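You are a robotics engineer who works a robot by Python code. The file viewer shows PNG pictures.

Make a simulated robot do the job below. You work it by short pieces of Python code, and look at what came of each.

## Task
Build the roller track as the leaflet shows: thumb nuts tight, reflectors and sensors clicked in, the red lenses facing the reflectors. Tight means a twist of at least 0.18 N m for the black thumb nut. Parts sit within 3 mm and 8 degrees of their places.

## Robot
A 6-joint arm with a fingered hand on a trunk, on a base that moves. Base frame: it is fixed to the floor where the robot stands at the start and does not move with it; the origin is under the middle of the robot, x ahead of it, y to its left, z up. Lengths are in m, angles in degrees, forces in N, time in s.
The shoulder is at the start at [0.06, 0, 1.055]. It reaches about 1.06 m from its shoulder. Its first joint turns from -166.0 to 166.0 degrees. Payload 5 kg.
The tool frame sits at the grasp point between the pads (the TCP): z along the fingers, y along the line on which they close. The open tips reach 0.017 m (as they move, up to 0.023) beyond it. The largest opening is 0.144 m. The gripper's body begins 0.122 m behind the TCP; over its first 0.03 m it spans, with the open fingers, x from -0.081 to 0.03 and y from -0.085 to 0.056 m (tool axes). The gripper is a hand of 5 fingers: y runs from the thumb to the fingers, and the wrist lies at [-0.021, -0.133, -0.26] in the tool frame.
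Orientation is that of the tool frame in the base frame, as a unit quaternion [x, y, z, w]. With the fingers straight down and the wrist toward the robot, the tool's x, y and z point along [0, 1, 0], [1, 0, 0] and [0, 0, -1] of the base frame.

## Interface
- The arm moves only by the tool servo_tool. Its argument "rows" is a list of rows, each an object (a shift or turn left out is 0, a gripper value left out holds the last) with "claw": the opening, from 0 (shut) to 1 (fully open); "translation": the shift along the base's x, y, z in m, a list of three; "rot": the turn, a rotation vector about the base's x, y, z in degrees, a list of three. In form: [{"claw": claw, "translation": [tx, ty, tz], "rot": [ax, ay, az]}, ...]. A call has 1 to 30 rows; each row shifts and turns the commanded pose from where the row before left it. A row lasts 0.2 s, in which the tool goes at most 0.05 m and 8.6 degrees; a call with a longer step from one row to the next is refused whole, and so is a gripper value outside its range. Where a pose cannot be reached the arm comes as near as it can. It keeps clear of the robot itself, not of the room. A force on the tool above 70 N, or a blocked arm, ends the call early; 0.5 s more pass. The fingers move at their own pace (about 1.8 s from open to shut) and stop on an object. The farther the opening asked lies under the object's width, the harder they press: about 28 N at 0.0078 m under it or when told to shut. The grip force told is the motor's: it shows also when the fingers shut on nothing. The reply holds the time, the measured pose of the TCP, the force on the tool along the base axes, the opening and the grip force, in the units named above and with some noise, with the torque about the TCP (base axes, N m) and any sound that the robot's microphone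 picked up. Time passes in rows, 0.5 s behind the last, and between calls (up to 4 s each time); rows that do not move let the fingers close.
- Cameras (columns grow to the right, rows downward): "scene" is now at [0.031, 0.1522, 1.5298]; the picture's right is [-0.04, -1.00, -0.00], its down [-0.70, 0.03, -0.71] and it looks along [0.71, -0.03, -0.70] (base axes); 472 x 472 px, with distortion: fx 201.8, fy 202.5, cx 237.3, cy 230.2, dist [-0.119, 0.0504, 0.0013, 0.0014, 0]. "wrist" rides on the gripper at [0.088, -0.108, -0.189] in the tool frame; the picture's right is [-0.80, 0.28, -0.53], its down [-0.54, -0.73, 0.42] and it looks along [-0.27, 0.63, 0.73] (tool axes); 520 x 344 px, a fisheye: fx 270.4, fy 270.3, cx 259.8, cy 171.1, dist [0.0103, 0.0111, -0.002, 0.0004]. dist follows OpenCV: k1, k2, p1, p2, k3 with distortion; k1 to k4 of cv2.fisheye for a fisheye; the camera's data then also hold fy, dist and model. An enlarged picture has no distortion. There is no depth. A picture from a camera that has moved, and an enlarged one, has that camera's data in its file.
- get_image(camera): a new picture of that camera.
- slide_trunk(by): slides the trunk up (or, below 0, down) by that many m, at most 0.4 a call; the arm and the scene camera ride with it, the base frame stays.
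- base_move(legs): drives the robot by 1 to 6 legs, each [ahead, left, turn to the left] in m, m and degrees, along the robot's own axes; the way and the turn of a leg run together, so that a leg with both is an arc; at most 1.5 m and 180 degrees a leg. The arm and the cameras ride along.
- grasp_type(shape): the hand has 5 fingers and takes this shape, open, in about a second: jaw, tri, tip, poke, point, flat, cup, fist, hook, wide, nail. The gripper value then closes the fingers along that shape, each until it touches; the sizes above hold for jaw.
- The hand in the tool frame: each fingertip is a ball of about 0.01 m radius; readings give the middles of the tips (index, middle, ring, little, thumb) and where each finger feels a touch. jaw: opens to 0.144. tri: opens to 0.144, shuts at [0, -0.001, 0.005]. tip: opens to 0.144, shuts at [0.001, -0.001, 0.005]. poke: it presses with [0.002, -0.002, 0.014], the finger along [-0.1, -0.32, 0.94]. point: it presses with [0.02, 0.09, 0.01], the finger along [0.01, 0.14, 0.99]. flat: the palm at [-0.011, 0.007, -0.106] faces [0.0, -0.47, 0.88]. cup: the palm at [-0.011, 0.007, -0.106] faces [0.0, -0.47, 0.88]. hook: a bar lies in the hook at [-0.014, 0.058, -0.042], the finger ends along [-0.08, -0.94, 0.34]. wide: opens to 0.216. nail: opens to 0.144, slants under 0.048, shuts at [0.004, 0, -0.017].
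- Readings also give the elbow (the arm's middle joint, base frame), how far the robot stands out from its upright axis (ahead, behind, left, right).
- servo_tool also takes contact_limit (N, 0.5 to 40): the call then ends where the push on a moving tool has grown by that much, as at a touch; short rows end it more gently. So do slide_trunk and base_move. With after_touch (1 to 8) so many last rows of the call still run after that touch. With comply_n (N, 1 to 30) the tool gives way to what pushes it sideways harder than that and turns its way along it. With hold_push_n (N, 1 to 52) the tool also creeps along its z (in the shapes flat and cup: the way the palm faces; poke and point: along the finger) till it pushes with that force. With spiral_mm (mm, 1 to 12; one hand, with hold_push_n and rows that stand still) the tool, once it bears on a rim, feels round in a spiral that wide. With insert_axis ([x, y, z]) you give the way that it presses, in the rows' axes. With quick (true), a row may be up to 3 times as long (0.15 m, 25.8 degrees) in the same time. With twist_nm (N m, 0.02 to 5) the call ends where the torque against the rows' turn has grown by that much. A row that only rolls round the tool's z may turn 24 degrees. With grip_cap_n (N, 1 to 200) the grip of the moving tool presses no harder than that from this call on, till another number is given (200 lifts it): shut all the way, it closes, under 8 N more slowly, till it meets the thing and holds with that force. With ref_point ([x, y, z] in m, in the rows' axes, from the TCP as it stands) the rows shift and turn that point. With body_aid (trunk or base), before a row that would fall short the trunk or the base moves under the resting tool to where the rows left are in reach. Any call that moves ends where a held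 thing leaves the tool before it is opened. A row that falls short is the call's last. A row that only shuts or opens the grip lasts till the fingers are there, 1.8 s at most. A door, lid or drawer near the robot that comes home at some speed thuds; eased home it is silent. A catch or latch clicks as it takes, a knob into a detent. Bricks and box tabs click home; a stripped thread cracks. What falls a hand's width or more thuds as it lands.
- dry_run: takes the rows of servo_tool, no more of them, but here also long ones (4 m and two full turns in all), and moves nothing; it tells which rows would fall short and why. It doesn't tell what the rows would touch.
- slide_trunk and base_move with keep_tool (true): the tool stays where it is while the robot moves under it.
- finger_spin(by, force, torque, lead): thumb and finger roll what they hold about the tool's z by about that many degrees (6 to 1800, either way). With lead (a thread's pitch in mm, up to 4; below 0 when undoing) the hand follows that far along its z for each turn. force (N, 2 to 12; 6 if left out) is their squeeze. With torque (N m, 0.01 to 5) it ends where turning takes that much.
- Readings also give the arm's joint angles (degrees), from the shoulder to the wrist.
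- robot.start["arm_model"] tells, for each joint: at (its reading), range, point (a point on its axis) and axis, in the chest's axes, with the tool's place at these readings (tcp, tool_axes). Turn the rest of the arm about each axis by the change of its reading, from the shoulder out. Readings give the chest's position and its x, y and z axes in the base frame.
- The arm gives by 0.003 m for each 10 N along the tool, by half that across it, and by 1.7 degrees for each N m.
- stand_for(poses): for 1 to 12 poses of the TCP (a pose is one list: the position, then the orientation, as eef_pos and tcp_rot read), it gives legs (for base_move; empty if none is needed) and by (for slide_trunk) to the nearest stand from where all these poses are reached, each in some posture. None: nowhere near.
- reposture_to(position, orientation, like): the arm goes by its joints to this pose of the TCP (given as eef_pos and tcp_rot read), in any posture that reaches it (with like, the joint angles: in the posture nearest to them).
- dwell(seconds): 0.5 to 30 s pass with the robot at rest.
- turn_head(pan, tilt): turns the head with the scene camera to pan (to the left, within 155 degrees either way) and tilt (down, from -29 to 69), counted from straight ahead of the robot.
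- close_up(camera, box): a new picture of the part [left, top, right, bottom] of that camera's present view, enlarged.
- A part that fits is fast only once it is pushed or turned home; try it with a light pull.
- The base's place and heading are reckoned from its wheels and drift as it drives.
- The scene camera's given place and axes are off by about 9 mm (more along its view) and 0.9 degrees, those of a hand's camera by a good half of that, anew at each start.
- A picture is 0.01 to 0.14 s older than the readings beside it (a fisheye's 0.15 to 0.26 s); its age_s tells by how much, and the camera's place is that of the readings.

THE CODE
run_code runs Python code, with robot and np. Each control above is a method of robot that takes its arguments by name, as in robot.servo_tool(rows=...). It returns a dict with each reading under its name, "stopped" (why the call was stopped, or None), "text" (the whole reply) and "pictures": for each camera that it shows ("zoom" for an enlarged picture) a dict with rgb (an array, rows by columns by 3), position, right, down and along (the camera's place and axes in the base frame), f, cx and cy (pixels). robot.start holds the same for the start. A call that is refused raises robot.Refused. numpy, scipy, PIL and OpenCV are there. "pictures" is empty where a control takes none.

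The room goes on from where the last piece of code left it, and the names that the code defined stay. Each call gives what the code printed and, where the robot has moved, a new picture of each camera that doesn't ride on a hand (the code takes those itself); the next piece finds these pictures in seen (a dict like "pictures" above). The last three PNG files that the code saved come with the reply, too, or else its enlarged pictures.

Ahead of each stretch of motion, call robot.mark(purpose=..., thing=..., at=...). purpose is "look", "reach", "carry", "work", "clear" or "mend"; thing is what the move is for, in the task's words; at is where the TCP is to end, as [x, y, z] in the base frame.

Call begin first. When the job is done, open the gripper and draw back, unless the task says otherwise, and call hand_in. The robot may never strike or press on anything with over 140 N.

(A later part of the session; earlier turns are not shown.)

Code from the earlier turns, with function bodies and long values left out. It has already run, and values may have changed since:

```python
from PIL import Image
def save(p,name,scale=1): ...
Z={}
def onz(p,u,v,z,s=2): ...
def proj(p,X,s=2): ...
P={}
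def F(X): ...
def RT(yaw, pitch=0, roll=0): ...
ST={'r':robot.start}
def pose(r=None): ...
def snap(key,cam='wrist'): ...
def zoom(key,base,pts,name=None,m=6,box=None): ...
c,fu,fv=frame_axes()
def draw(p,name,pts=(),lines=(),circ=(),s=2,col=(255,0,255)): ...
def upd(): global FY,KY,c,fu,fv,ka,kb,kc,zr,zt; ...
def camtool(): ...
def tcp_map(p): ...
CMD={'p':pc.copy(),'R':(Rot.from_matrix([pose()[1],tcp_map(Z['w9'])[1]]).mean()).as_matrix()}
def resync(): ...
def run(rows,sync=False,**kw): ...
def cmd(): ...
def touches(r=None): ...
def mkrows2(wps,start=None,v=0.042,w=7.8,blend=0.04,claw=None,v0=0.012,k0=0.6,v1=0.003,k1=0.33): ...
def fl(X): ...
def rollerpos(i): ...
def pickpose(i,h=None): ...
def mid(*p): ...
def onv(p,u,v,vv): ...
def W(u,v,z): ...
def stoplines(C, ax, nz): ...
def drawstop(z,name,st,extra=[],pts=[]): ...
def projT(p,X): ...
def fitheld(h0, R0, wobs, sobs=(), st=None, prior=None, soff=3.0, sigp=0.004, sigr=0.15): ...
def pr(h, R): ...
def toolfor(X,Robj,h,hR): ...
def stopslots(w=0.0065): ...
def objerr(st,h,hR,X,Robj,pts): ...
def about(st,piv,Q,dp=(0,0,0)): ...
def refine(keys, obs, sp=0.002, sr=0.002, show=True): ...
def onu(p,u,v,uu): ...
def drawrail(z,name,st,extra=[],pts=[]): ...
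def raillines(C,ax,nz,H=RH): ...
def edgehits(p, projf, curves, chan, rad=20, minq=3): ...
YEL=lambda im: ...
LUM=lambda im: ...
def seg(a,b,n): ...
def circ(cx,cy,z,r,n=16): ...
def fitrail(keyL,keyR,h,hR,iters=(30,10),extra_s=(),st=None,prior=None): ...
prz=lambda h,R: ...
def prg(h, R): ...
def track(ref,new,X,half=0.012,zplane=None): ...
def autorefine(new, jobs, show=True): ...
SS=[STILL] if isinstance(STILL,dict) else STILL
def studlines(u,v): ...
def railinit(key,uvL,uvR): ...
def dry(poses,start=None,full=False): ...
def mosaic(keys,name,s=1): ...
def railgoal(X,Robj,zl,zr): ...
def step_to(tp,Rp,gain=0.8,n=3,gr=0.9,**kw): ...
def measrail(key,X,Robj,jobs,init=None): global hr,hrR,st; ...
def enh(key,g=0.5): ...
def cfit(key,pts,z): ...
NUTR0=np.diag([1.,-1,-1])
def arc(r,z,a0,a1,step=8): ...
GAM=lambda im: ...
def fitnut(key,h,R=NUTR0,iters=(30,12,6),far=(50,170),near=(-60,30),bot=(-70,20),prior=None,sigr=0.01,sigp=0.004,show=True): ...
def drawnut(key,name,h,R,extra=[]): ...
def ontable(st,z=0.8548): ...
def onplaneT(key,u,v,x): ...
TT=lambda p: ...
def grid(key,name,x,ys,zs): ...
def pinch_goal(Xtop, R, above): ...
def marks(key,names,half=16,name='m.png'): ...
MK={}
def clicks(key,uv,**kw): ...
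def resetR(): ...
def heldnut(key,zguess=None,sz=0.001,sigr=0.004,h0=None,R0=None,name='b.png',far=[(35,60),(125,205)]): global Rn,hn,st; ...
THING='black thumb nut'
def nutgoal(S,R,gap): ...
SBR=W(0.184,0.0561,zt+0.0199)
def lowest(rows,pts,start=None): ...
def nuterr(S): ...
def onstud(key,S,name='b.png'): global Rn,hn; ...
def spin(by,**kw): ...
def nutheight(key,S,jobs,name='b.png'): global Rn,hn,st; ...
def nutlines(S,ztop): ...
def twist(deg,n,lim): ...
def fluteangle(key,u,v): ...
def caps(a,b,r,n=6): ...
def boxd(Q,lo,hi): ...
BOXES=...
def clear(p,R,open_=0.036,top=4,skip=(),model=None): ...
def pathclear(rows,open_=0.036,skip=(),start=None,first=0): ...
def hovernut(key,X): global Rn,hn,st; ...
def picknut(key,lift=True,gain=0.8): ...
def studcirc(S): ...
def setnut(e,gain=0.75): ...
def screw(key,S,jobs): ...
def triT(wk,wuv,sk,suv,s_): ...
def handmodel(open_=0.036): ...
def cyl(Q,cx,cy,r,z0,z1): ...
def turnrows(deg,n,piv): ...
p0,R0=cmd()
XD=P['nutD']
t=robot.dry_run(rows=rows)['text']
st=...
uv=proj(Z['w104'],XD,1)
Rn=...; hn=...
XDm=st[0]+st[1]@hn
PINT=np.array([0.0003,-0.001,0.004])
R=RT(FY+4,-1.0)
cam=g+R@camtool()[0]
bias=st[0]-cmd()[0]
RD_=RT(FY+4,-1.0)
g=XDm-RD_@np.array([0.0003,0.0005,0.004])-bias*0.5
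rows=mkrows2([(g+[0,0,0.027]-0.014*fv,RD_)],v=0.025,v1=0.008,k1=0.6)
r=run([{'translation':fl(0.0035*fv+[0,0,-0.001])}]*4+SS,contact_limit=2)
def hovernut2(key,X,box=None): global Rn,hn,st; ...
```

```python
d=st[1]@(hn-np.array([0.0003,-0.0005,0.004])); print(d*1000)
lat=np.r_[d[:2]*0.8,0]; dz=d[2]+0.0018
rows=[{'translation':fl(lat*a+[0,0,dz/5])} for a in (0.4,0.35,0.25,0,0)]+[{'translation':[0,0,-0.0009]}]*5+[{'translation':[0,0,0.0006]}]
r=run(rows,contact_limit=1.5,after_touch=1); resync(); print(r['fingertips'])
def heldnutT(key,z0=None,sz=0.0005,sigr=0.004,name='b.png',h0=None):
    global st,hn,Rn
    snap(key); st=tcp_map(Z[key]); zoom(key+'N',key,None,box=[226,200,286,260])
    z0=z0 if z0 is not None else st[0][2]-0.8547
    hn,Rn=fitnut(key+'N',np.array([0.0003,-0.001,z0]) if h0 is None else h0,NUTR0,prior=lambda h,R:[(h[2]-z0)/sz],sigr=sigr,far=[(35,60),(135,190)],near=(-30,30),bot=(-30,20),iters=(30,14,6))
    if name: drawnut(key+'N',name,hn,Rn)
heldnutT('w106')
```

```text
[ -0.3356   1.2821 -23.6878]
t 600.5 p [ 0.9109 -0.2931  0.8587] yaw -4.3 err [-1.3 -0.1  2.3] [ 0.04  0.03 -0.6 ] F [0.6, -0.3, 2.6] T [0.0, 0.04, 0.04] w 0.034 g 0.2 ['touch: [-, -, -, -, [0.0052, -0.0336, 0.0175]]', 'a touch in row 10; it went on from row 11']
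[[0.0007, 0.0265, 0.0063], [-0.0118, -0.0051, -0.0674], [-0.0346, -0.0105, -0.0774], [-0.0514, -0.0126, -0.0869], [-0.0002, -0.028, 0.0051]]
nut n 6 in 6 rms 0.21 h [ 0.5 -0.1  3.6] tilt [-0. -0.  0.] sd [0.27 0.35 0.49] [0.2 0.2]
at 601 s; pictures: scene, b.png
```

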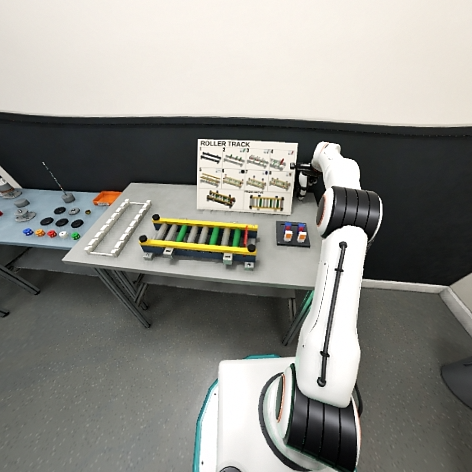

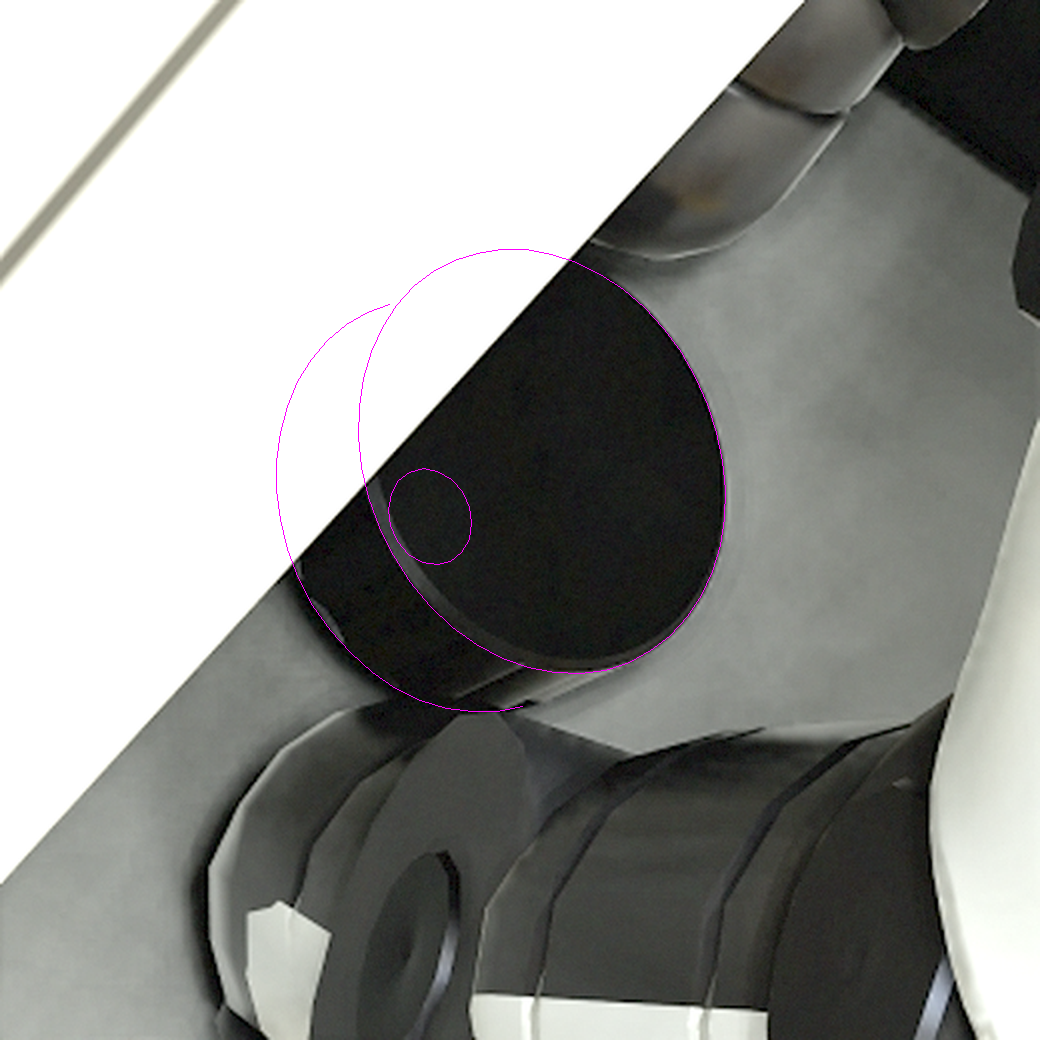

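```python
r=run([{'translation':[0,0,0.0012]},{'translation':[0,0,0.0009]}]); print(r['fingertips'])
tc=touches(); print(tc)
heldnutT('w107')
```

```text
t 601.3 p [ 0.9109 -0.2945  0.8597] yaw -4.1 err [-1.1 -1.8 -0.6] [ 0.03 -0.14 -0.44] F [-0.5, 0.5, -0.3] T [0.03, -0.02, 0.01] w 0.0348 g 0.0 []
[[0.0007, 0.0265, 0.0063], [-0.0118, -0.0051, -0.0674], [-0.0346, -0.0105, -0.0774], [-0.0514, -0.0126, -0.0869], [-0.0005, -0.0284, 0.0045]]
[None, None, None, None, None]
nut n 6 in 6 rms 0.3 h [0.1 0.5 4.7] tilt [-0.  0.  0.] sd [0.27 0.35 0.49] [0.2 0.2]
at 601 s; pictures: scene, b.png
```

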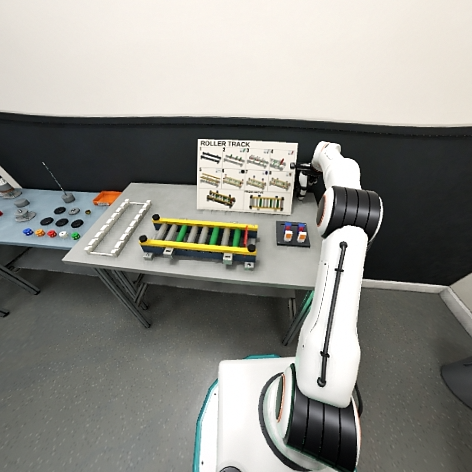

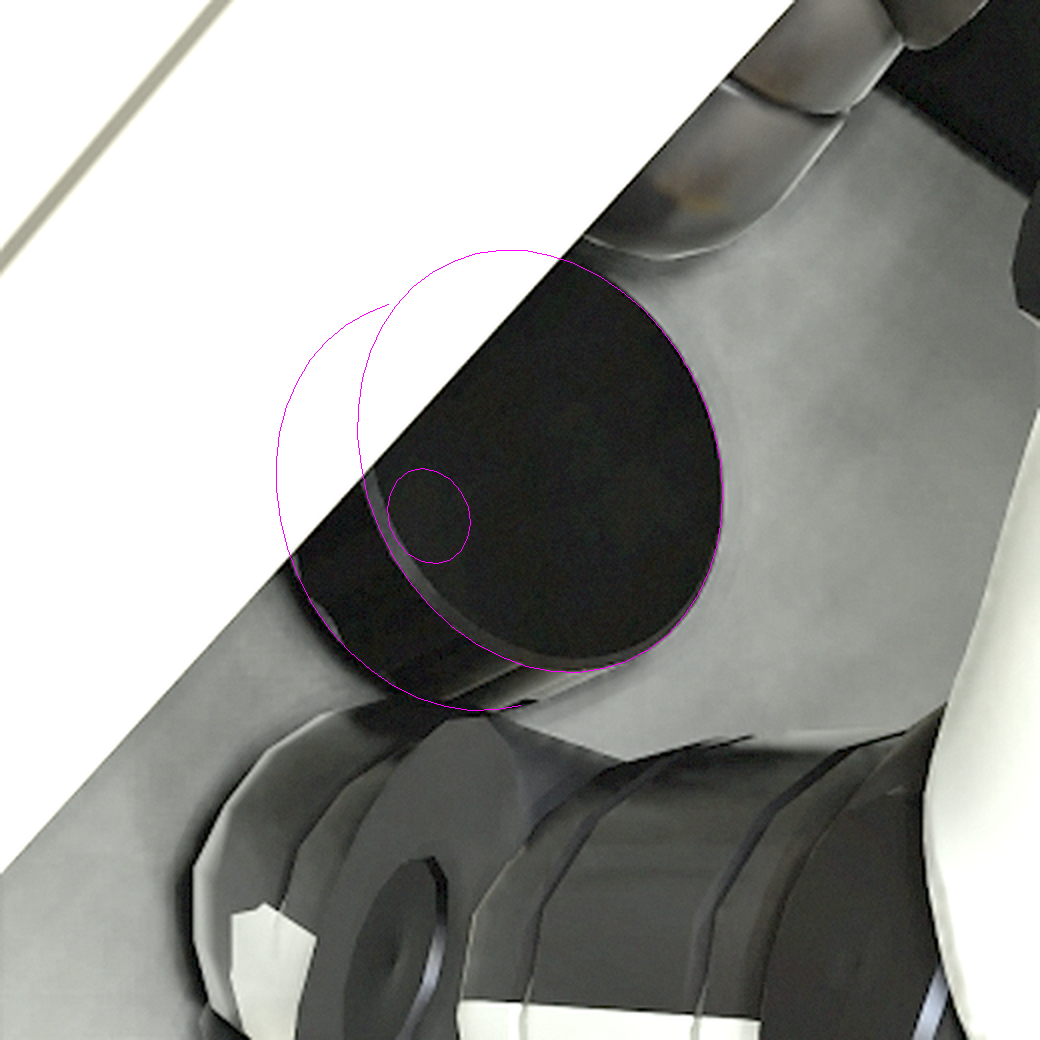

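```python
r=run([{'claw':0.0},{'claw':0.0}],grip_cap_n=5); print(r['fingertips']); tc=touches()
if tc[0] is not None and tc[4] is not None and r['grip_width']>0.017:
    robot.mark(purpose='carry',thing=THING,at=fl(SBR+[0,0,0.018]))
    r=run([{'translation':[0,0,0.004]},{'translation':fl(np.array([0,0,0.006])-0.001*fv)},{'translation':fl(np.array([0,0,0.007])-0.004*fv)}]+SS); print(r['fingertips'])
heldnutT('w108',z0=0.0043,sigr=0.05)
```

```text
t 602.8 p [ 0.911  -0.2945  0.8596] yaw -4.1 err [-1.  -1.8 -0.7] [ 0.03 -0.14 -0.44] F [0.0, 0.1, -0.2] T [-0.02, -0.04, 0.0] w 0.022 g 4.7 ['mean force: [0.29, -0.09, 0.28]', 'touch: [[0.0004, 0.0135, 0.0052], -, -, -, [0.0018, -0.0122, 0.0035]]']
[[0.0016, 0.0212, 0.0062], [-0.0121, -0.0048, -0.0769], [-0.0347, -0.0102, -0.087], [-0.0509, -0.0108, -0.095], [-0.0002, -0.0212, 0.0039]]
t 603.8 p [ 0.9062 -0.2949  0.8775] yaw -4.3 err [-0.9 -2.9  0.2] [-0.05 -0.21 -0.6 ] F [0.5, -0.1, 0.0] T [0.02, -0.01, 0.01] w 0.0211 g 4.8 ['touch: [[0.0004, 0.014, 0.0049], -, -, -, [0.0026, -0.0114, 0.0049]]']
[[0.0011, 0.0225, 0.0056], [-0.0127, -0.004, -0.0813], [-0.0348, -0.0064, -0.0908], [-0.0523, -0.0078, -0.0995], [-0.0002, -0.0212, 0.0039]]
nut n 18 in 18 rms 1.13 h [0.9 1.1 3.9] tilt [2.2 2.3 0. ] sd [0.22 0.35 0.54] [1.1 0.5]
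at 604 s; pictures: scene, b.png
```

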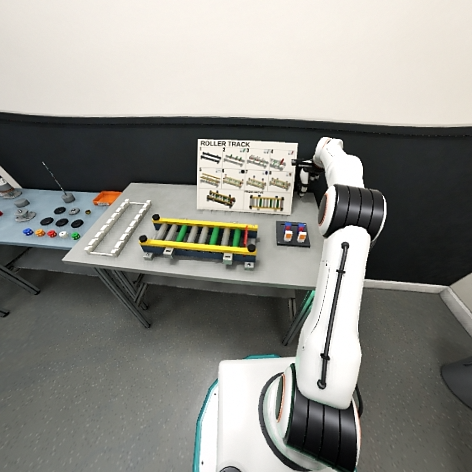

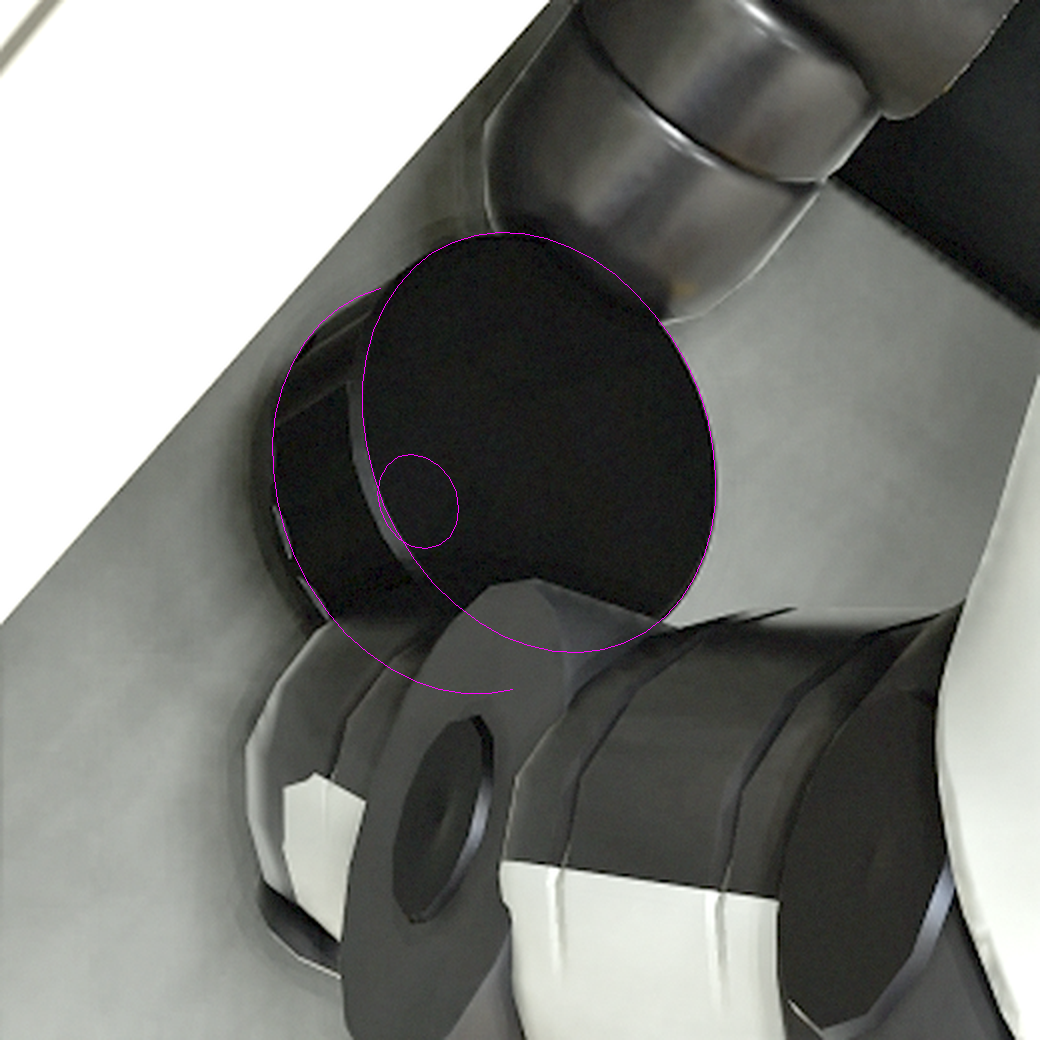

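```python
hn=np.array([0.0012,0.0010,0.0040]); Rn=NUTR0.copy()
R1=RT(FY+40); g=nutgoal(SBR,R1,0.004); p0,R0=cmd()
wps=[(W(0.402,0.32,0.92),R0),(W(0.385,0.17,0.97),RT(FY+10)),(np.r_[g[:2],0.98],R1),(g,R1)]
rows=mkrows2(wps,blend=[0.02,0.06,0.035],v=0.036,v0=0.008,k0=0.4,v1=0.003,k1=0.35); print(len(rows),pathclear(rows,0.022,first=2))
print(np.round(lowest(rows,[[0.0,0,0.0185]])[:,0]).tolist())
t=robot.dry_run(rows=rows)['text']; print(t)
if 'every row is in reach' in t and pathclear(rows,0.022,first=2)[0]>8:
    r=run(rows+SS); print(r['fingertips'])
    heldnutT('w109',z0=0.004,sz=0.0002,sigr=0.02,h0=hn); save(Z['w109'],'a.png',2)
    marks('w109',['sockBR','studFR','cBRi','trayscrew'])
```

```text
20 (24.5, 'leaflet', 5)
[[397.0, 361.0, -35.0], [398.0, 350.0, -26.0], [400.0, 335.0, -12.0], [401.0, 309.0, 4.0], [397.0, 277.0, 16.0], [393.0, 244.0, 27.0], [389.0, 211.0, 37.0], [375.0, 180.0, 46.0], [353.0, 154.0, 52.0], [324.0, 135.0, 54.0], [293.0, 118.0, 56.0], [263.0, 100.0, 57.0], [233.0, 83.0, 59.0], [211.0, 70.0, 60.0], [195.0, 61.0, 57.0], [186.0, 57.0, 48.0], [186.0, 56.0, 39.0], [186.0, 56.0, 32.0], [186.0, 56.0, 27.0], [186.0, 56.0, 24.0]]
every row is in reach
fingertips at the last pose, as now bent (base frame): [[0.645, -0.029, 0.937], [0.63, -0.054, 1.024], [0.639, -0.075, 1.034], [0.648, -0.09, 1.042], [0.609, -0.053, 0.939]]
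t 608.9 p [ 0.6255 -0.0439  0.944 ] yaw 31.8 err [-1.4 -2.6  1.2] [ 0.05 -0.16 -0.46] F [-0.3, 0.3, -0.4] T [-0.01, 0.02, -0.03] w 0.0211 g 5.2 ['touch: [[0.0005, 0.0141, 0.0048], -, -, -, [0.001, -0.0118, 0.0046]]']
[[0.0011, 0.0225, 0.0056], [-0.0127, -0.004, -0.0813], [-0.0348, -0.0064, -0.0908], [-0.0523, -0.0078, -0.0995], [-0.0002, -0.0212, 0.0039]]
nut n 16 in 15 rms 0.54 h [1.2 1.1 4. ] tilt [ 1.9 -0.8  0. ] sd [0.1  0.19 0.19] [1.4 0.6]
0 sockBR [266.6 262.2]
1 studFR [270.7 254.3]
2 cBRi [266.3 260.2]
3 trayscrew [269.1 254. ]
at 609 s; pictures: scene, b.png, a.png, m.png
```

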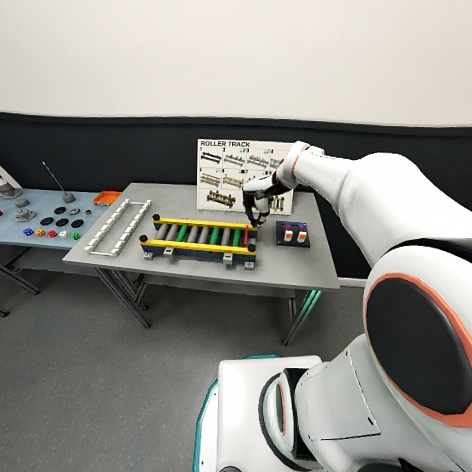

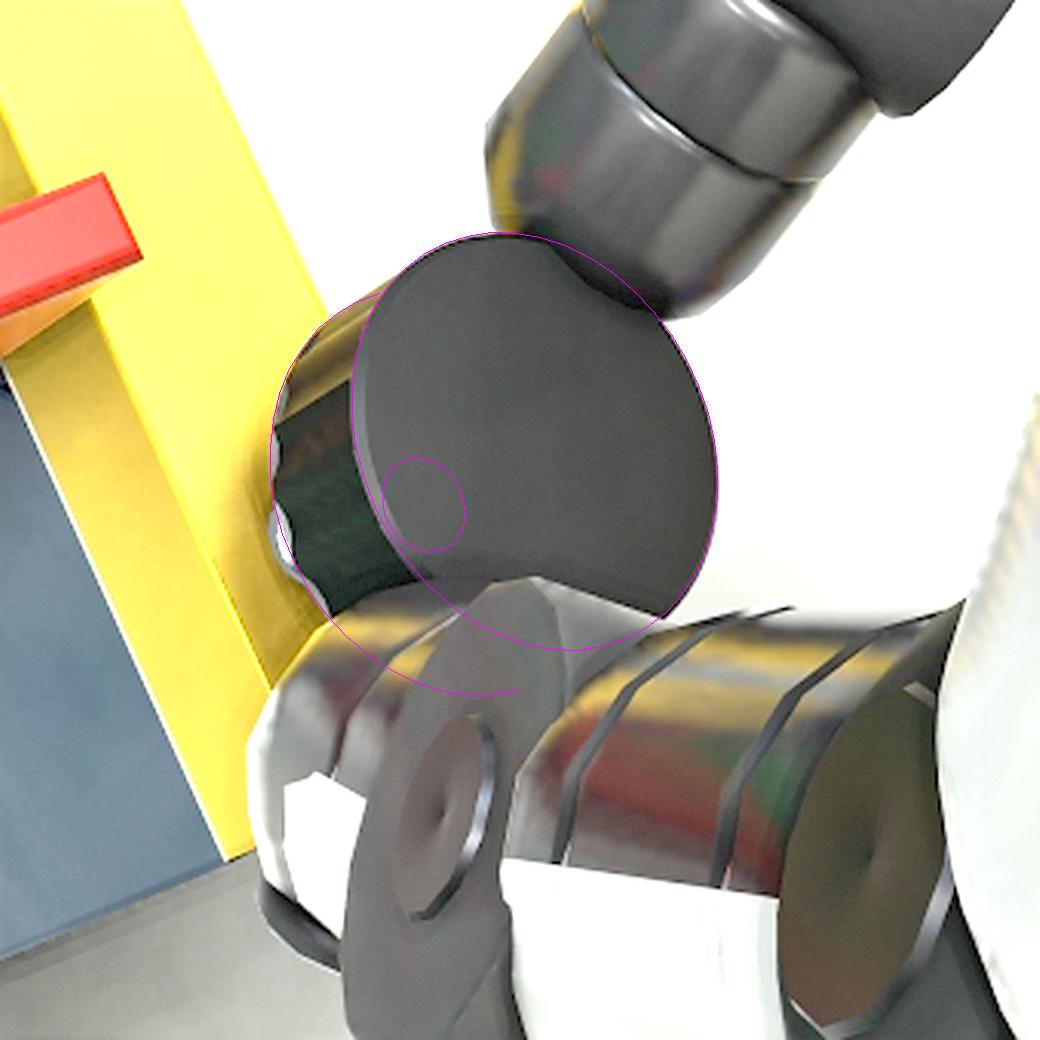

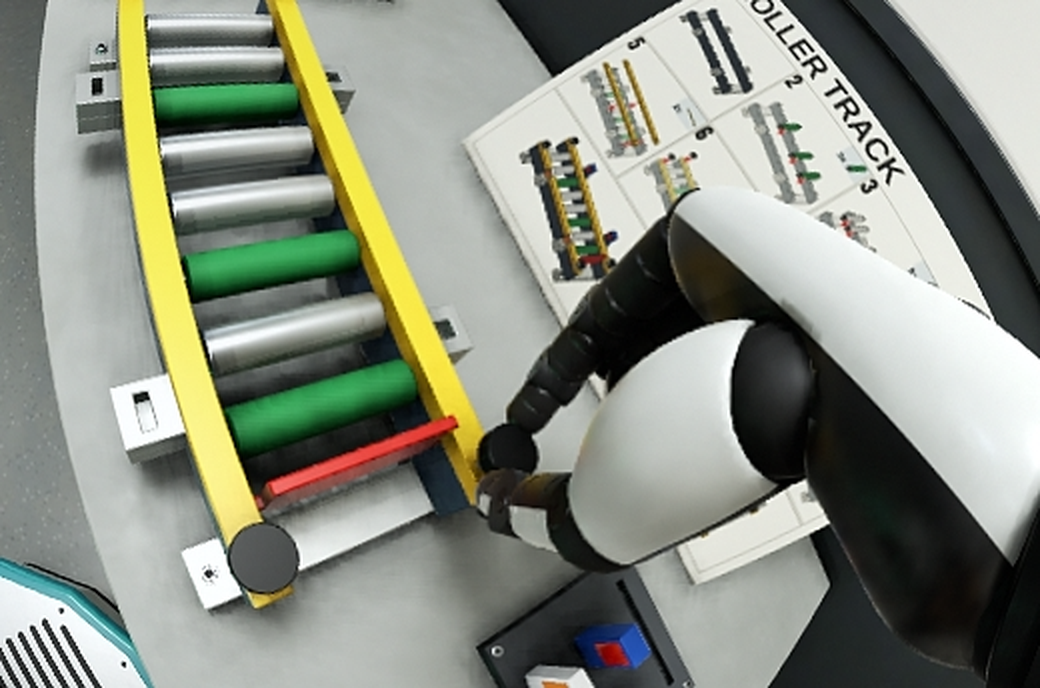

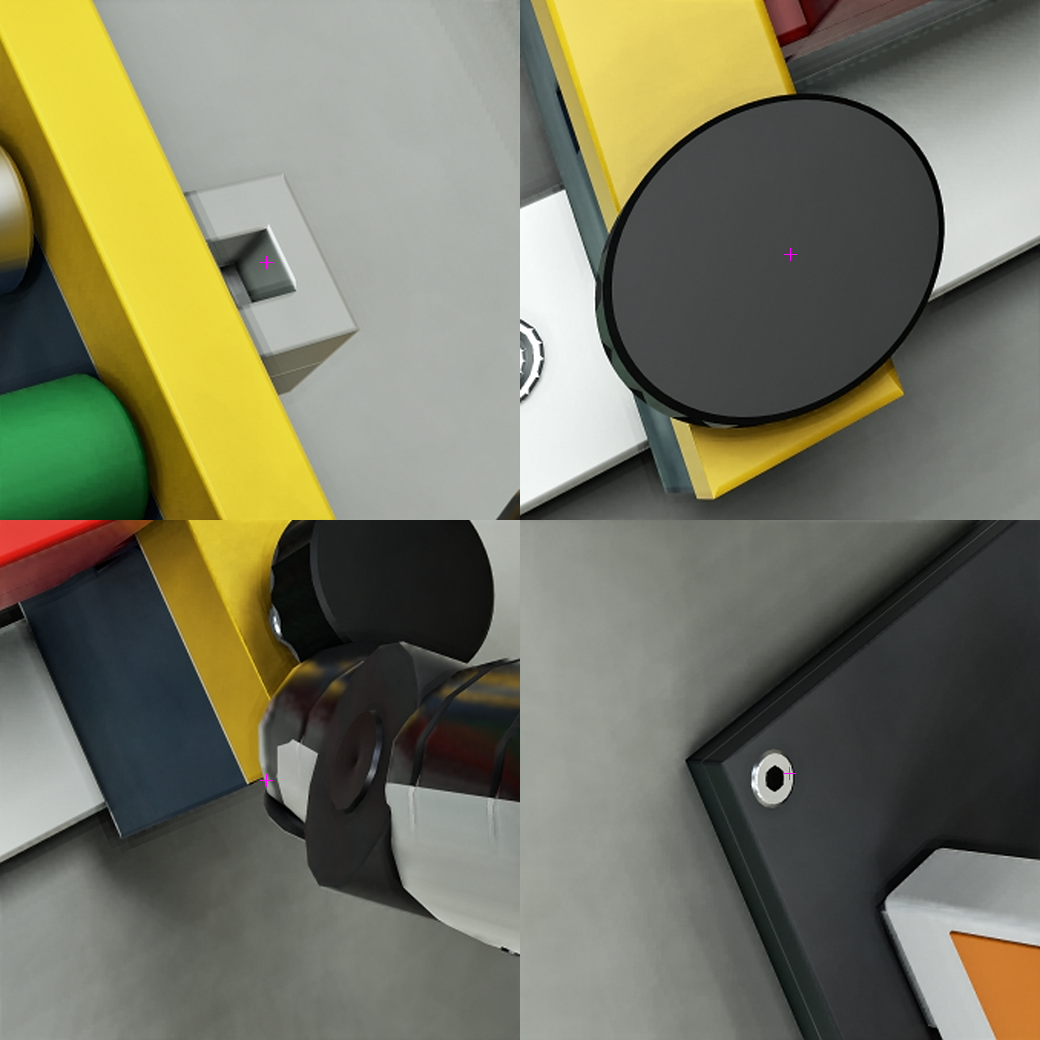

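```python
K=[k for k,_ in MK['w109']]
o109=[(K[2],'cBRi',2*246+.5,2*(784-520)+.5),(K[3],'trayscrew',2*(774-520)+.5,2*(778-520)+.5)]
zoom('w109a','w109',None,box=[54,188,92,226]); zoom('w109b','w109',None,box=[86,268,124,306])
a=draw(Z['w109a'],'m.png',pts=['sockFR'],s=1); b=draw(Z['w109b'],'m.png',pts=['screwFR'],s=1); Image.fromarray(np.hstack([np.asarray(a),np.asarray(b)])).save('m.png')
```

```text
at 609 s; pictures: m.png
```

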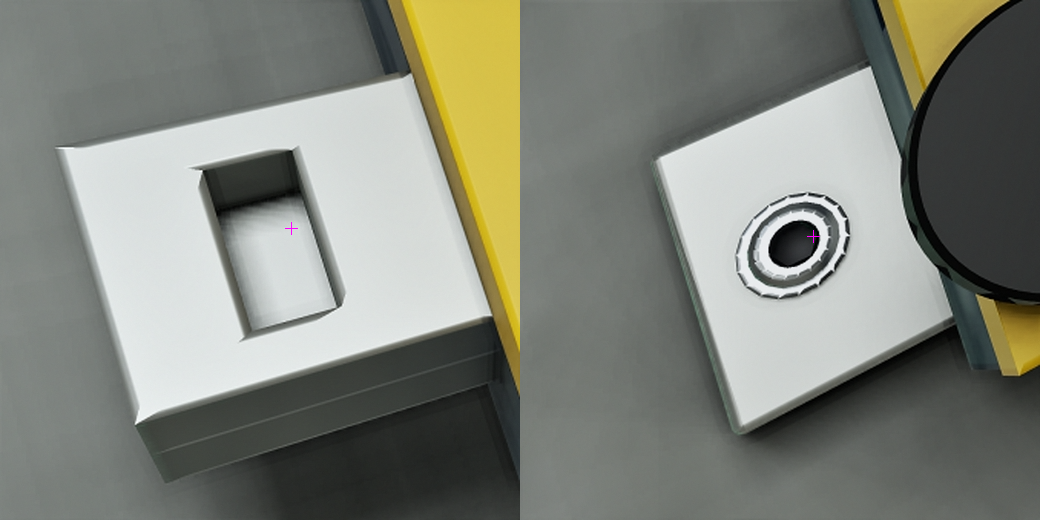

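```python
def diag(a,b,c_,d):
    a,b,c_,d=[np.r_[p,1.] for p in (a,b,c_,d)]; x=np.cross(np.cross(a,c_),np.cross(b,d)); return x[:2]/x[2]
q=diag((189,168),(300,146),(345,305),(240,341)); print(q)
o109+=[('w109a','sockFR',2*q[0]+.5,2*q[1]+.5),('w109b','screwFR',2*(793-520)+.5,2*243+.5)]
refine('w109',o109); st=tcp_map(Z['w109']); Rn=NUTR0.copy(); e=nuterr(SBR)
JBR=[('w109a','sockFR',0.010),('w109b','screwFR',0.006),(K[3],'trayscrew',0.006),(K[0],'sockBR',0.009)]
if np.hypot(*e[:2])<4.5:
    d=-(e[0]*fu+e[1]*fv)/1000*0.75
    r=run([{'translation':fl(d*0.6+[0,0,-(e[2]-2)/2000])},{'translation':fl(d*0.4+[0,0,-(e[2]-2)/2000])}]+SS)
    heldnutT('w110',z0=0.004,sz=0.0002,sigr=0.01,h0=hn,name=None)
    st=autorefine('w110',JBR); e=nuterr(SBR); drawnut('w110N','b.png',hn,Rn,extra=studcirc(SBR))
```

```text
[271.0575 240.0633]
adj [ 0.24  0.   -0.05] [ 1.5 -1.6  2.5] res [ 1.3  1.8 -2.  -0.9 -1.5 -1.5  2.2  0.8]
hub bottom - stud tip [0.96 0.6  6.19] axis tilt u,v [ 0.3 -0.1]
t 609.6 p [ 0.6269 -0.0428  0.9383] yaw 31.8 err [ 0.4 -2.2 -0.3] [ 0.   -0.   -0.46] F [1.0, 0.4, 0.8] T [-0.02, 0.03, 0.01] w 0.021 g 5.0 ['touch: [[0.0, 0.0143, 0.0061], -, -, -, [0.0007, -0.0112, 0.005]]']
nut n 18 in 17 rms 0.57 h [2.7 0.7 4. ] tilt [-0.1 -1.1  0. ] sd [0.08 0.15 0.19] [0.5 0.4]
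adj [ 0.07 -0.01 -0.12] [ 0.7 -0.3  1.9] res [-0.1 -0.2  0.2  0.2 -0.7  0.1  0.6 -0.1]
hub bottom - stud tip [ 0.37 -1.35  2.48] axis tilt u,v [-0.6 -0.9]
at 610 s; pictures: scene, b.png
```

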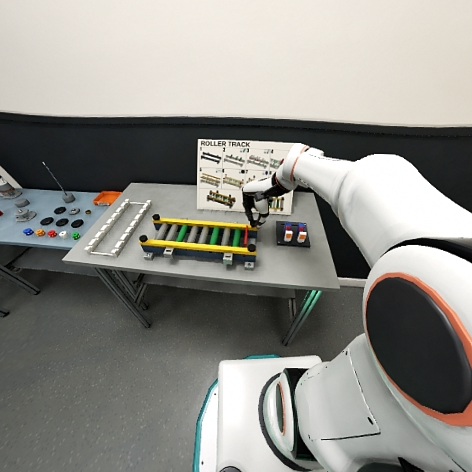

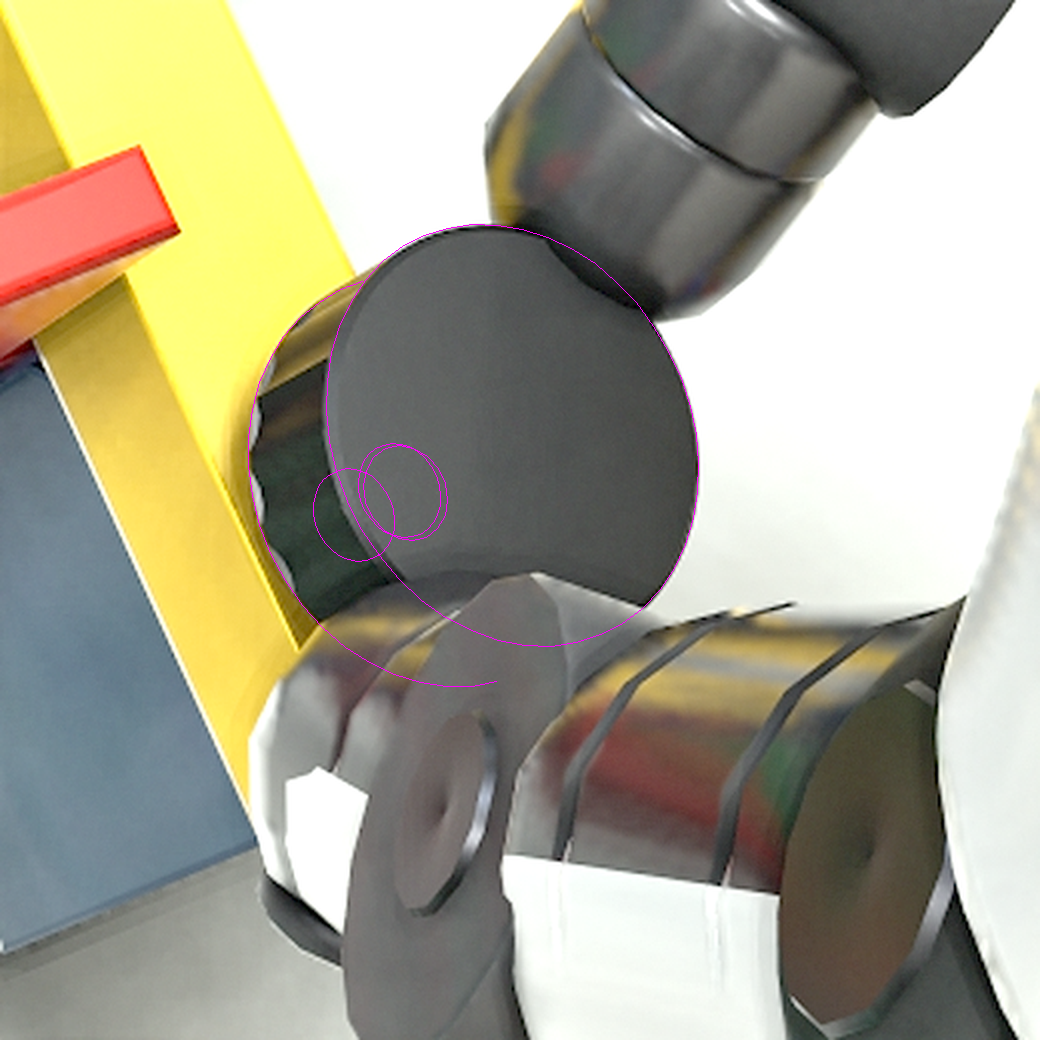

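```python
def nutheightT(key,S,jobs,name='b.png',z0=0.004,snapit=True):
    global st,hn,Rn
    if snapit:
        snap(key); zoom(key+'N',key,None,box=[226,200,286,260]); st=autorefine(key,jobs,show=False)
    h0=st[1].T@(np.r_[S[:2],st[0][2]-z0]-st[0])
    hn,Rn=fitnut(key+'N',h0,NUTR0,prior=lambda h,R:list(((st[0]+st[1]@h)-S)[:2]/0.00005),sigr=0.005,sigp=0.01,far=[(35,60),(135,190)],near=(-30,30),bot=(-30,20),iters=(45,20,6))
    if name: drawnut(key+'N',name,hn,Rn)
    e=F(st[0]+st[1]@hn); print('nut top',np.round(e,2)); return e[2]
z0=nutheightT('w110',SBR,JBR,name=None,snapit=False,z0=0.006)
robot.mark(purpose='work',thing=THING,at=fl(CMD['p']+[0,0,-0.007]))
d=st[1]@np.r_[(hn-[0.0005,0.0008,0])[:2],0]*0.5; print(d)
r=run([{'translation':fl(d*0.5+[0,0,-0.0006])}]*2,contact_limit=3)
r=spin(360,force=6,torque=0.12,lead=2.2)
z1=nutheightT('w111',SBR,JBR); print('sank',z0-z1)
```

```text
nut n 19 in 14 rms 1.54 h [1.8 2.  5.6] tilt [0.1 0.1 0. ] sd [0.05 0.05 0.12] [0.3 0.3]
nut top [184.02  56.1   35.18]
[0.0002 0.0009 0.    ]
t 610.2 p [ 0.6273 -0.0426  0.9382] yaw 31.8 err [ 0.6 -2.9  0.8] [ 0.   -0.   -0.46] F [-0.2, 0.3, 0.9] T [-0.02, 0.03, 0.0] w 0.021 g 5.1 ['touch: [[-0.0006, 0.0141, 0.0061], -, -, -, [-0.0003, -0.0104, 0.0051]]']
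['t: 630.7', 'eef_pos: [0.6265, -0.0401, 0.9369]', 'tcp_rot: [0.486, 0.874, 0.001, 0.001]', 'contact_force: [0.0, 0.5, -0.4]', 'torque: [0.0, 0.02, 0.01]', 'grip_width: 0.0272', 'grasp_force: 0.0', 'fingers rolled: 361.0', 'strokes: 10']
nut n 19 in 18 rms 0.84 h [0.9 0.7 3.8] tilt [-0.  -0.7  0. ] sd [0.04 0.05 0.1 ] [0.3 0.3]
nut top [183.88  56.08  32.81]
sank 2.373609018322952
at 631 s; pictures: scene, b.png
```

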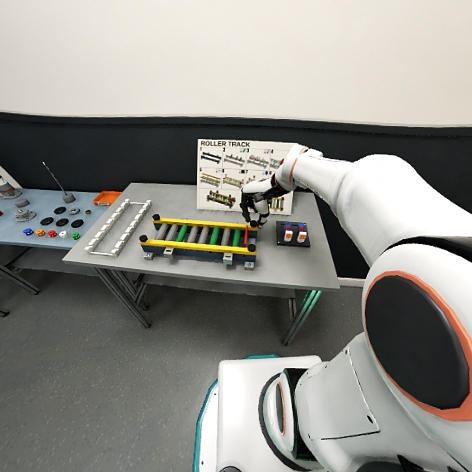

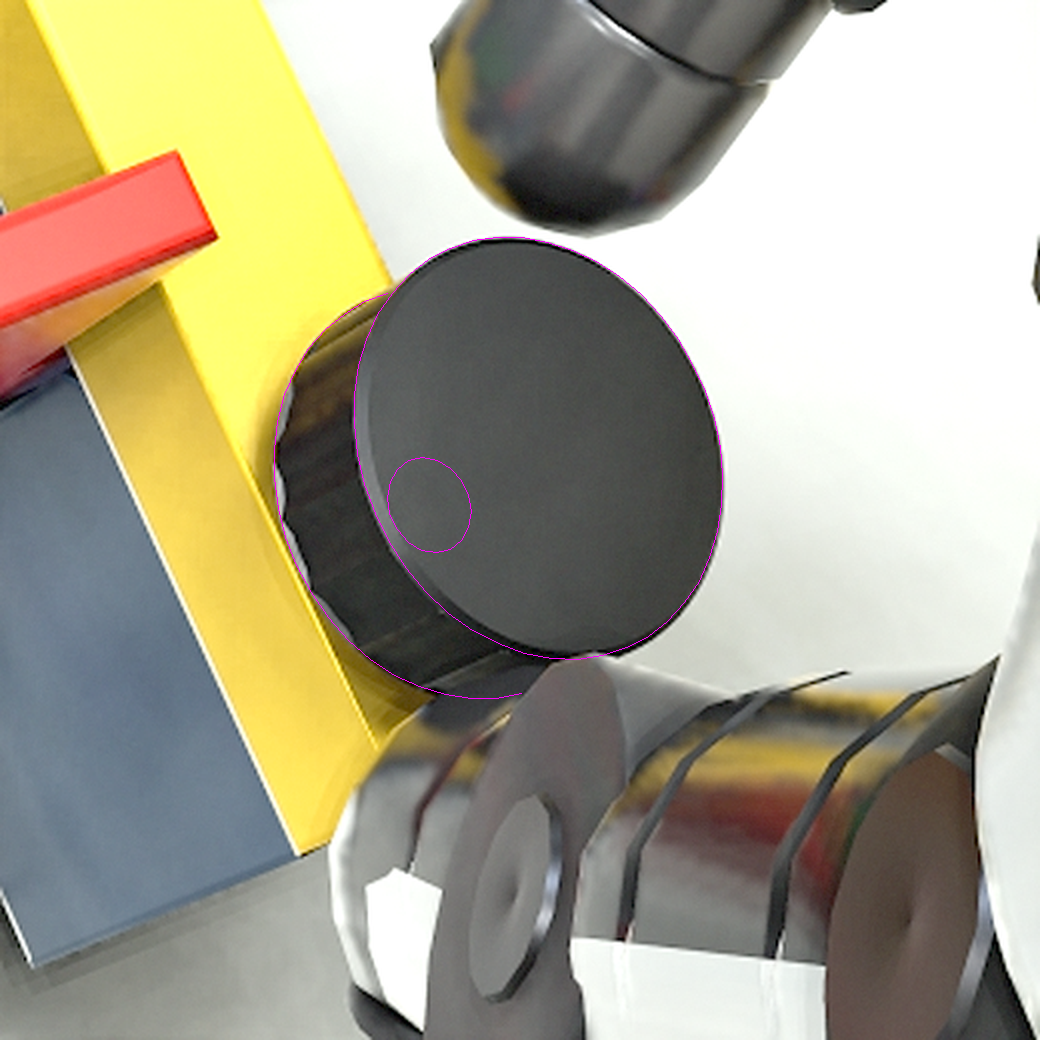

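```python
r=spin(960,force=8,lead=1.9)
z2=nutheightT('w112',SBR,JBR,name='a.png',z0=0.002); print('sank',z1-z2)
if r['stopped'] and z2<30.6:
    resync(); PV=[0.0005,0.0003,0]
    r=run([{'claw':0.0},{'claw':0.0},{'claw':0.0}],grip_cap_n=25); print(r['fingertips'])
    r=run(turnrows(-52,13,PV)+SS*2,twist_nm=0.26); print(r['fingertips'])
    if r['stopped']: CMD['R']=pose(r)[1]
    snap('w113'); zoom('w113N','w113',None,box=[216,190,296,270]); save(enh('w113N',0.6),'b.png',2)
```

```text
['t: 672.9', 'eef_pos: [0.6266, -0.0412, 0.9308]', 'tcp_rot: [0.486, 0.874, 0.001, 0.001]', 'contact_force: [0.1, -0.1, -0.2]', 'mean force: [-0.57, -0.86, 0.25]', 'torque: [-0.02, 0.02, 0.01]', 'grip_width: 0.0294', 'grasp_force: 0.1', 'fingers rolled: 905.0', 'strokes: 20', 'stopped: it turns too hard, or the strokes slip, at about 0.19 N m']
nut n 20 in 19 rms 0.76 h [0.9 0.8 2.5] tilt [-0.1 -0.8  0. ] sd [0.04 0.05 0.1 ] [0.3 0.3]
nut top [183.88  56.08  29.38]
sank 3.4249888179124213
t 674.6 p [ 0.6267 -0.0411  0.9303] yaw 31.8 err [-0.1 -1.1 -0.4] [ 0.05 -0.16 -0.46] F [-0.2, -0.2, -0.3] T [0.04, -0.02, 0.01] w 0.0205 g 25.3 ['mean force: [-0.04, 0.01, -0.02]', 'touch: [[0.0002, 0.0131, 0.0049], -, -, -, [0.0007, -0.0113, 0.0037]]']
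[[0.0015, 0.0205, 0.0045], [-0.0118, -0.0048, -0.0812], [-0.0357, -0.0091, -0.0918], [-0.052, -0.0081, -0.099], [0.0002, -0.0202, 0.0049]]
t 679.0 p [ 0.6255 -0.0424  0.9313] yaw -19.5 err [ 0.  -0.5  1.1] [ 0.1  -0.35  0.16] F [-4.2, -2.4, 1.2] T [-0.03, 0.0, 0.27] w 0.0197 g 25.0 ['mean force: [-3.23, -3.56, 0.53]', 'touch: [[0.0009, 0.0127, 0.0042], -, -, -, [0.0028, -0.013, 0.0045]]', 'stopped in row 15: the torque grew by the amount asked; the commanded pose is now the measured one']
[[0.003, 0.0191, 0.0053], [-0.0121, -0.0024, -0.0839], [-0.0356, -0.0053, -0.0934], [-0.0515, -0.0083, -0.1001], [0.0014, -0.021, 0.0041]]
at 679 s; pictures: scene, a.png, b.png
```

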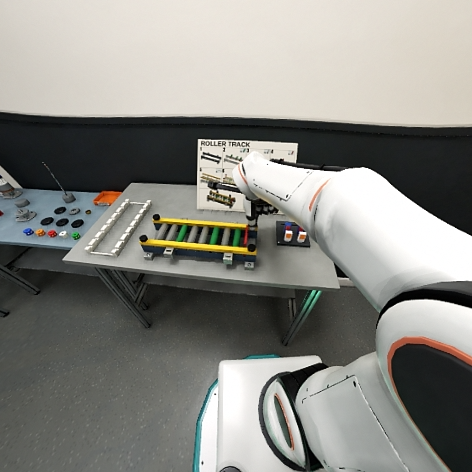

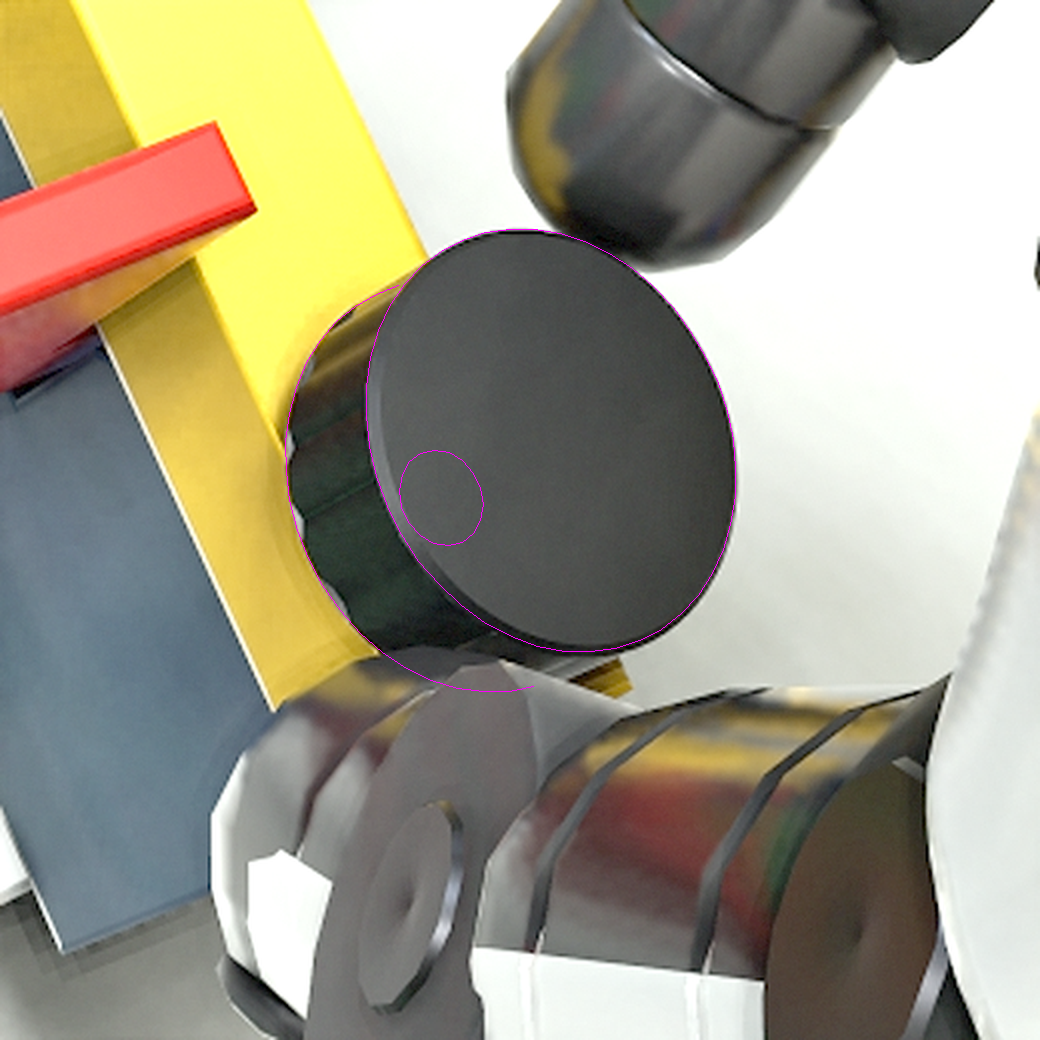

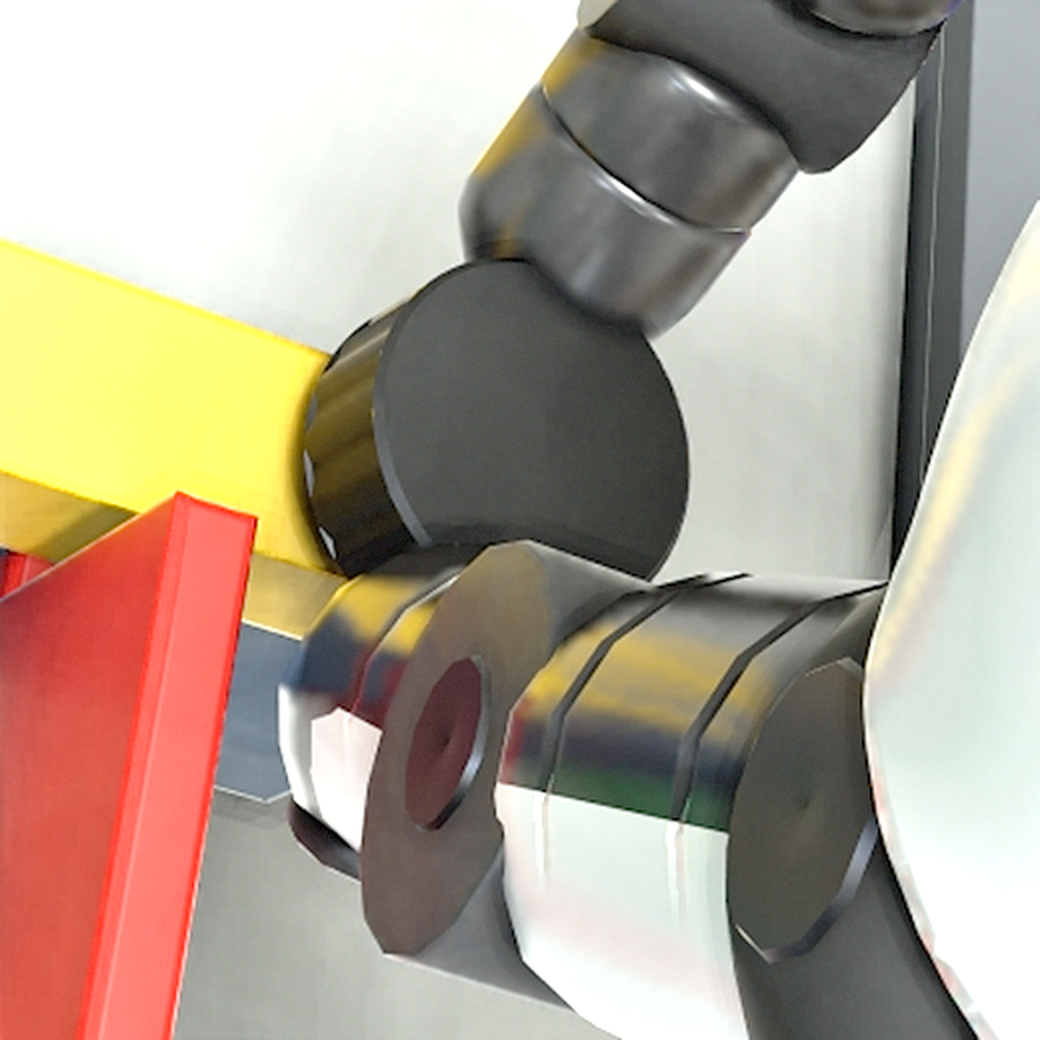

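```python
resync(); BOXES['nutBR']=((171,43,14),(197,69,30))
robot.mark(purpose='clear',thing=THING,at=fl(CMD['p']+[0,0,0.035]))
r=run([{'claw':0.225},{'claw':0.225}])
THING='blue sensor'; RF=RT(FY); XS=P['senL'].copy(); p0,R0=cmd()
g=XS-RF@np.array([0.0005,0,-0.002])
robot.mark(purpose='reach',thing=THING,at=fl(g))
rows=mkrows2([(p0+[0,0,0.04],R0),(g+[0,0,0.055],RF),(g+[0,0,0.027],RF)],blend=[0.02,0.025],v=0.035,v0=0.012,v1=0.004,k1=0.45); rows[3]['claw']=0.165
print(np.round(lowest(rows,[[0.0,-0.03,0.018]])[:,0]).tolist())
t=robot.dry_run(rows=rows)['text']; print(t)
if 'every row is in reach' in t:
    r=run(rows+SS); print(r['fingertips'])
    snap('w114'); st=tcp_map(Z['w114']); save(Z['w114'],'a.png',2)
    zoom('w114S','w114',None,box=[195,205,275,285]); draw(Z['w114S'],'b.png',pts=['senL','refL','trayscrew'])
    snap('s114','scene'); zoom('s114z','s114',['senL'],m=24,name='c.png')
```

```text
t 681.2 p [ 0.6255 -0.0425  0.931 ] yaw -19.5 err [ 0.  -0.6  0.8] [-0.09 -0.07 -0.  ] F [-0.2, -0.3, 0.9] T [0.02, 0.02, 0.01] w 0.0332 g 0.1 ['mean force: [-0.6, -0.5, 0.31]']
[[180.0, 26.0, 26.0], [188.0, 28.0, 48.0], [219.0, 38.0, 46.0], [250.0, 48.0, 42.0], [280.0, 58.0, 38.0], [302.0, 65.0, 34.0], [314.0, 69.0, 26.0], [316.0, 70.0, 17.0], [316.0, 70.0, 10.0], [316.0, 70.0, 6.0]]
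every row is in reach
fingertips at the last pose, as now bent (base frame): [[0.68, -0.179, 0.918], [0.646, -0.187, 0.992], [0.638, -0.21, 1.003], [0.635, -0.226, 1.013], [0.625, -0.172, 0.92]]
t 683.7 p [ 0.6539 -0.1759  0.9248] yaw -8.1 err [1.  0.2 0.8] [-0.08  0.09 -0.42] F [0.4, -0.4, 0.4] T [-0.02, -0.01, -0.01] w 0.0233 g 0.0 []
[[0.0012, 0.0219, 0.005], [-0.0131, -0.0053, -0.0666], [-0.0356, -0.0104, -0.0788], [-0.051, -0.0122, -0.0884], [0.0, -0.0229, 0.0036]]
at 684 s; pictures: scene, a.png, b.png, c.png
```

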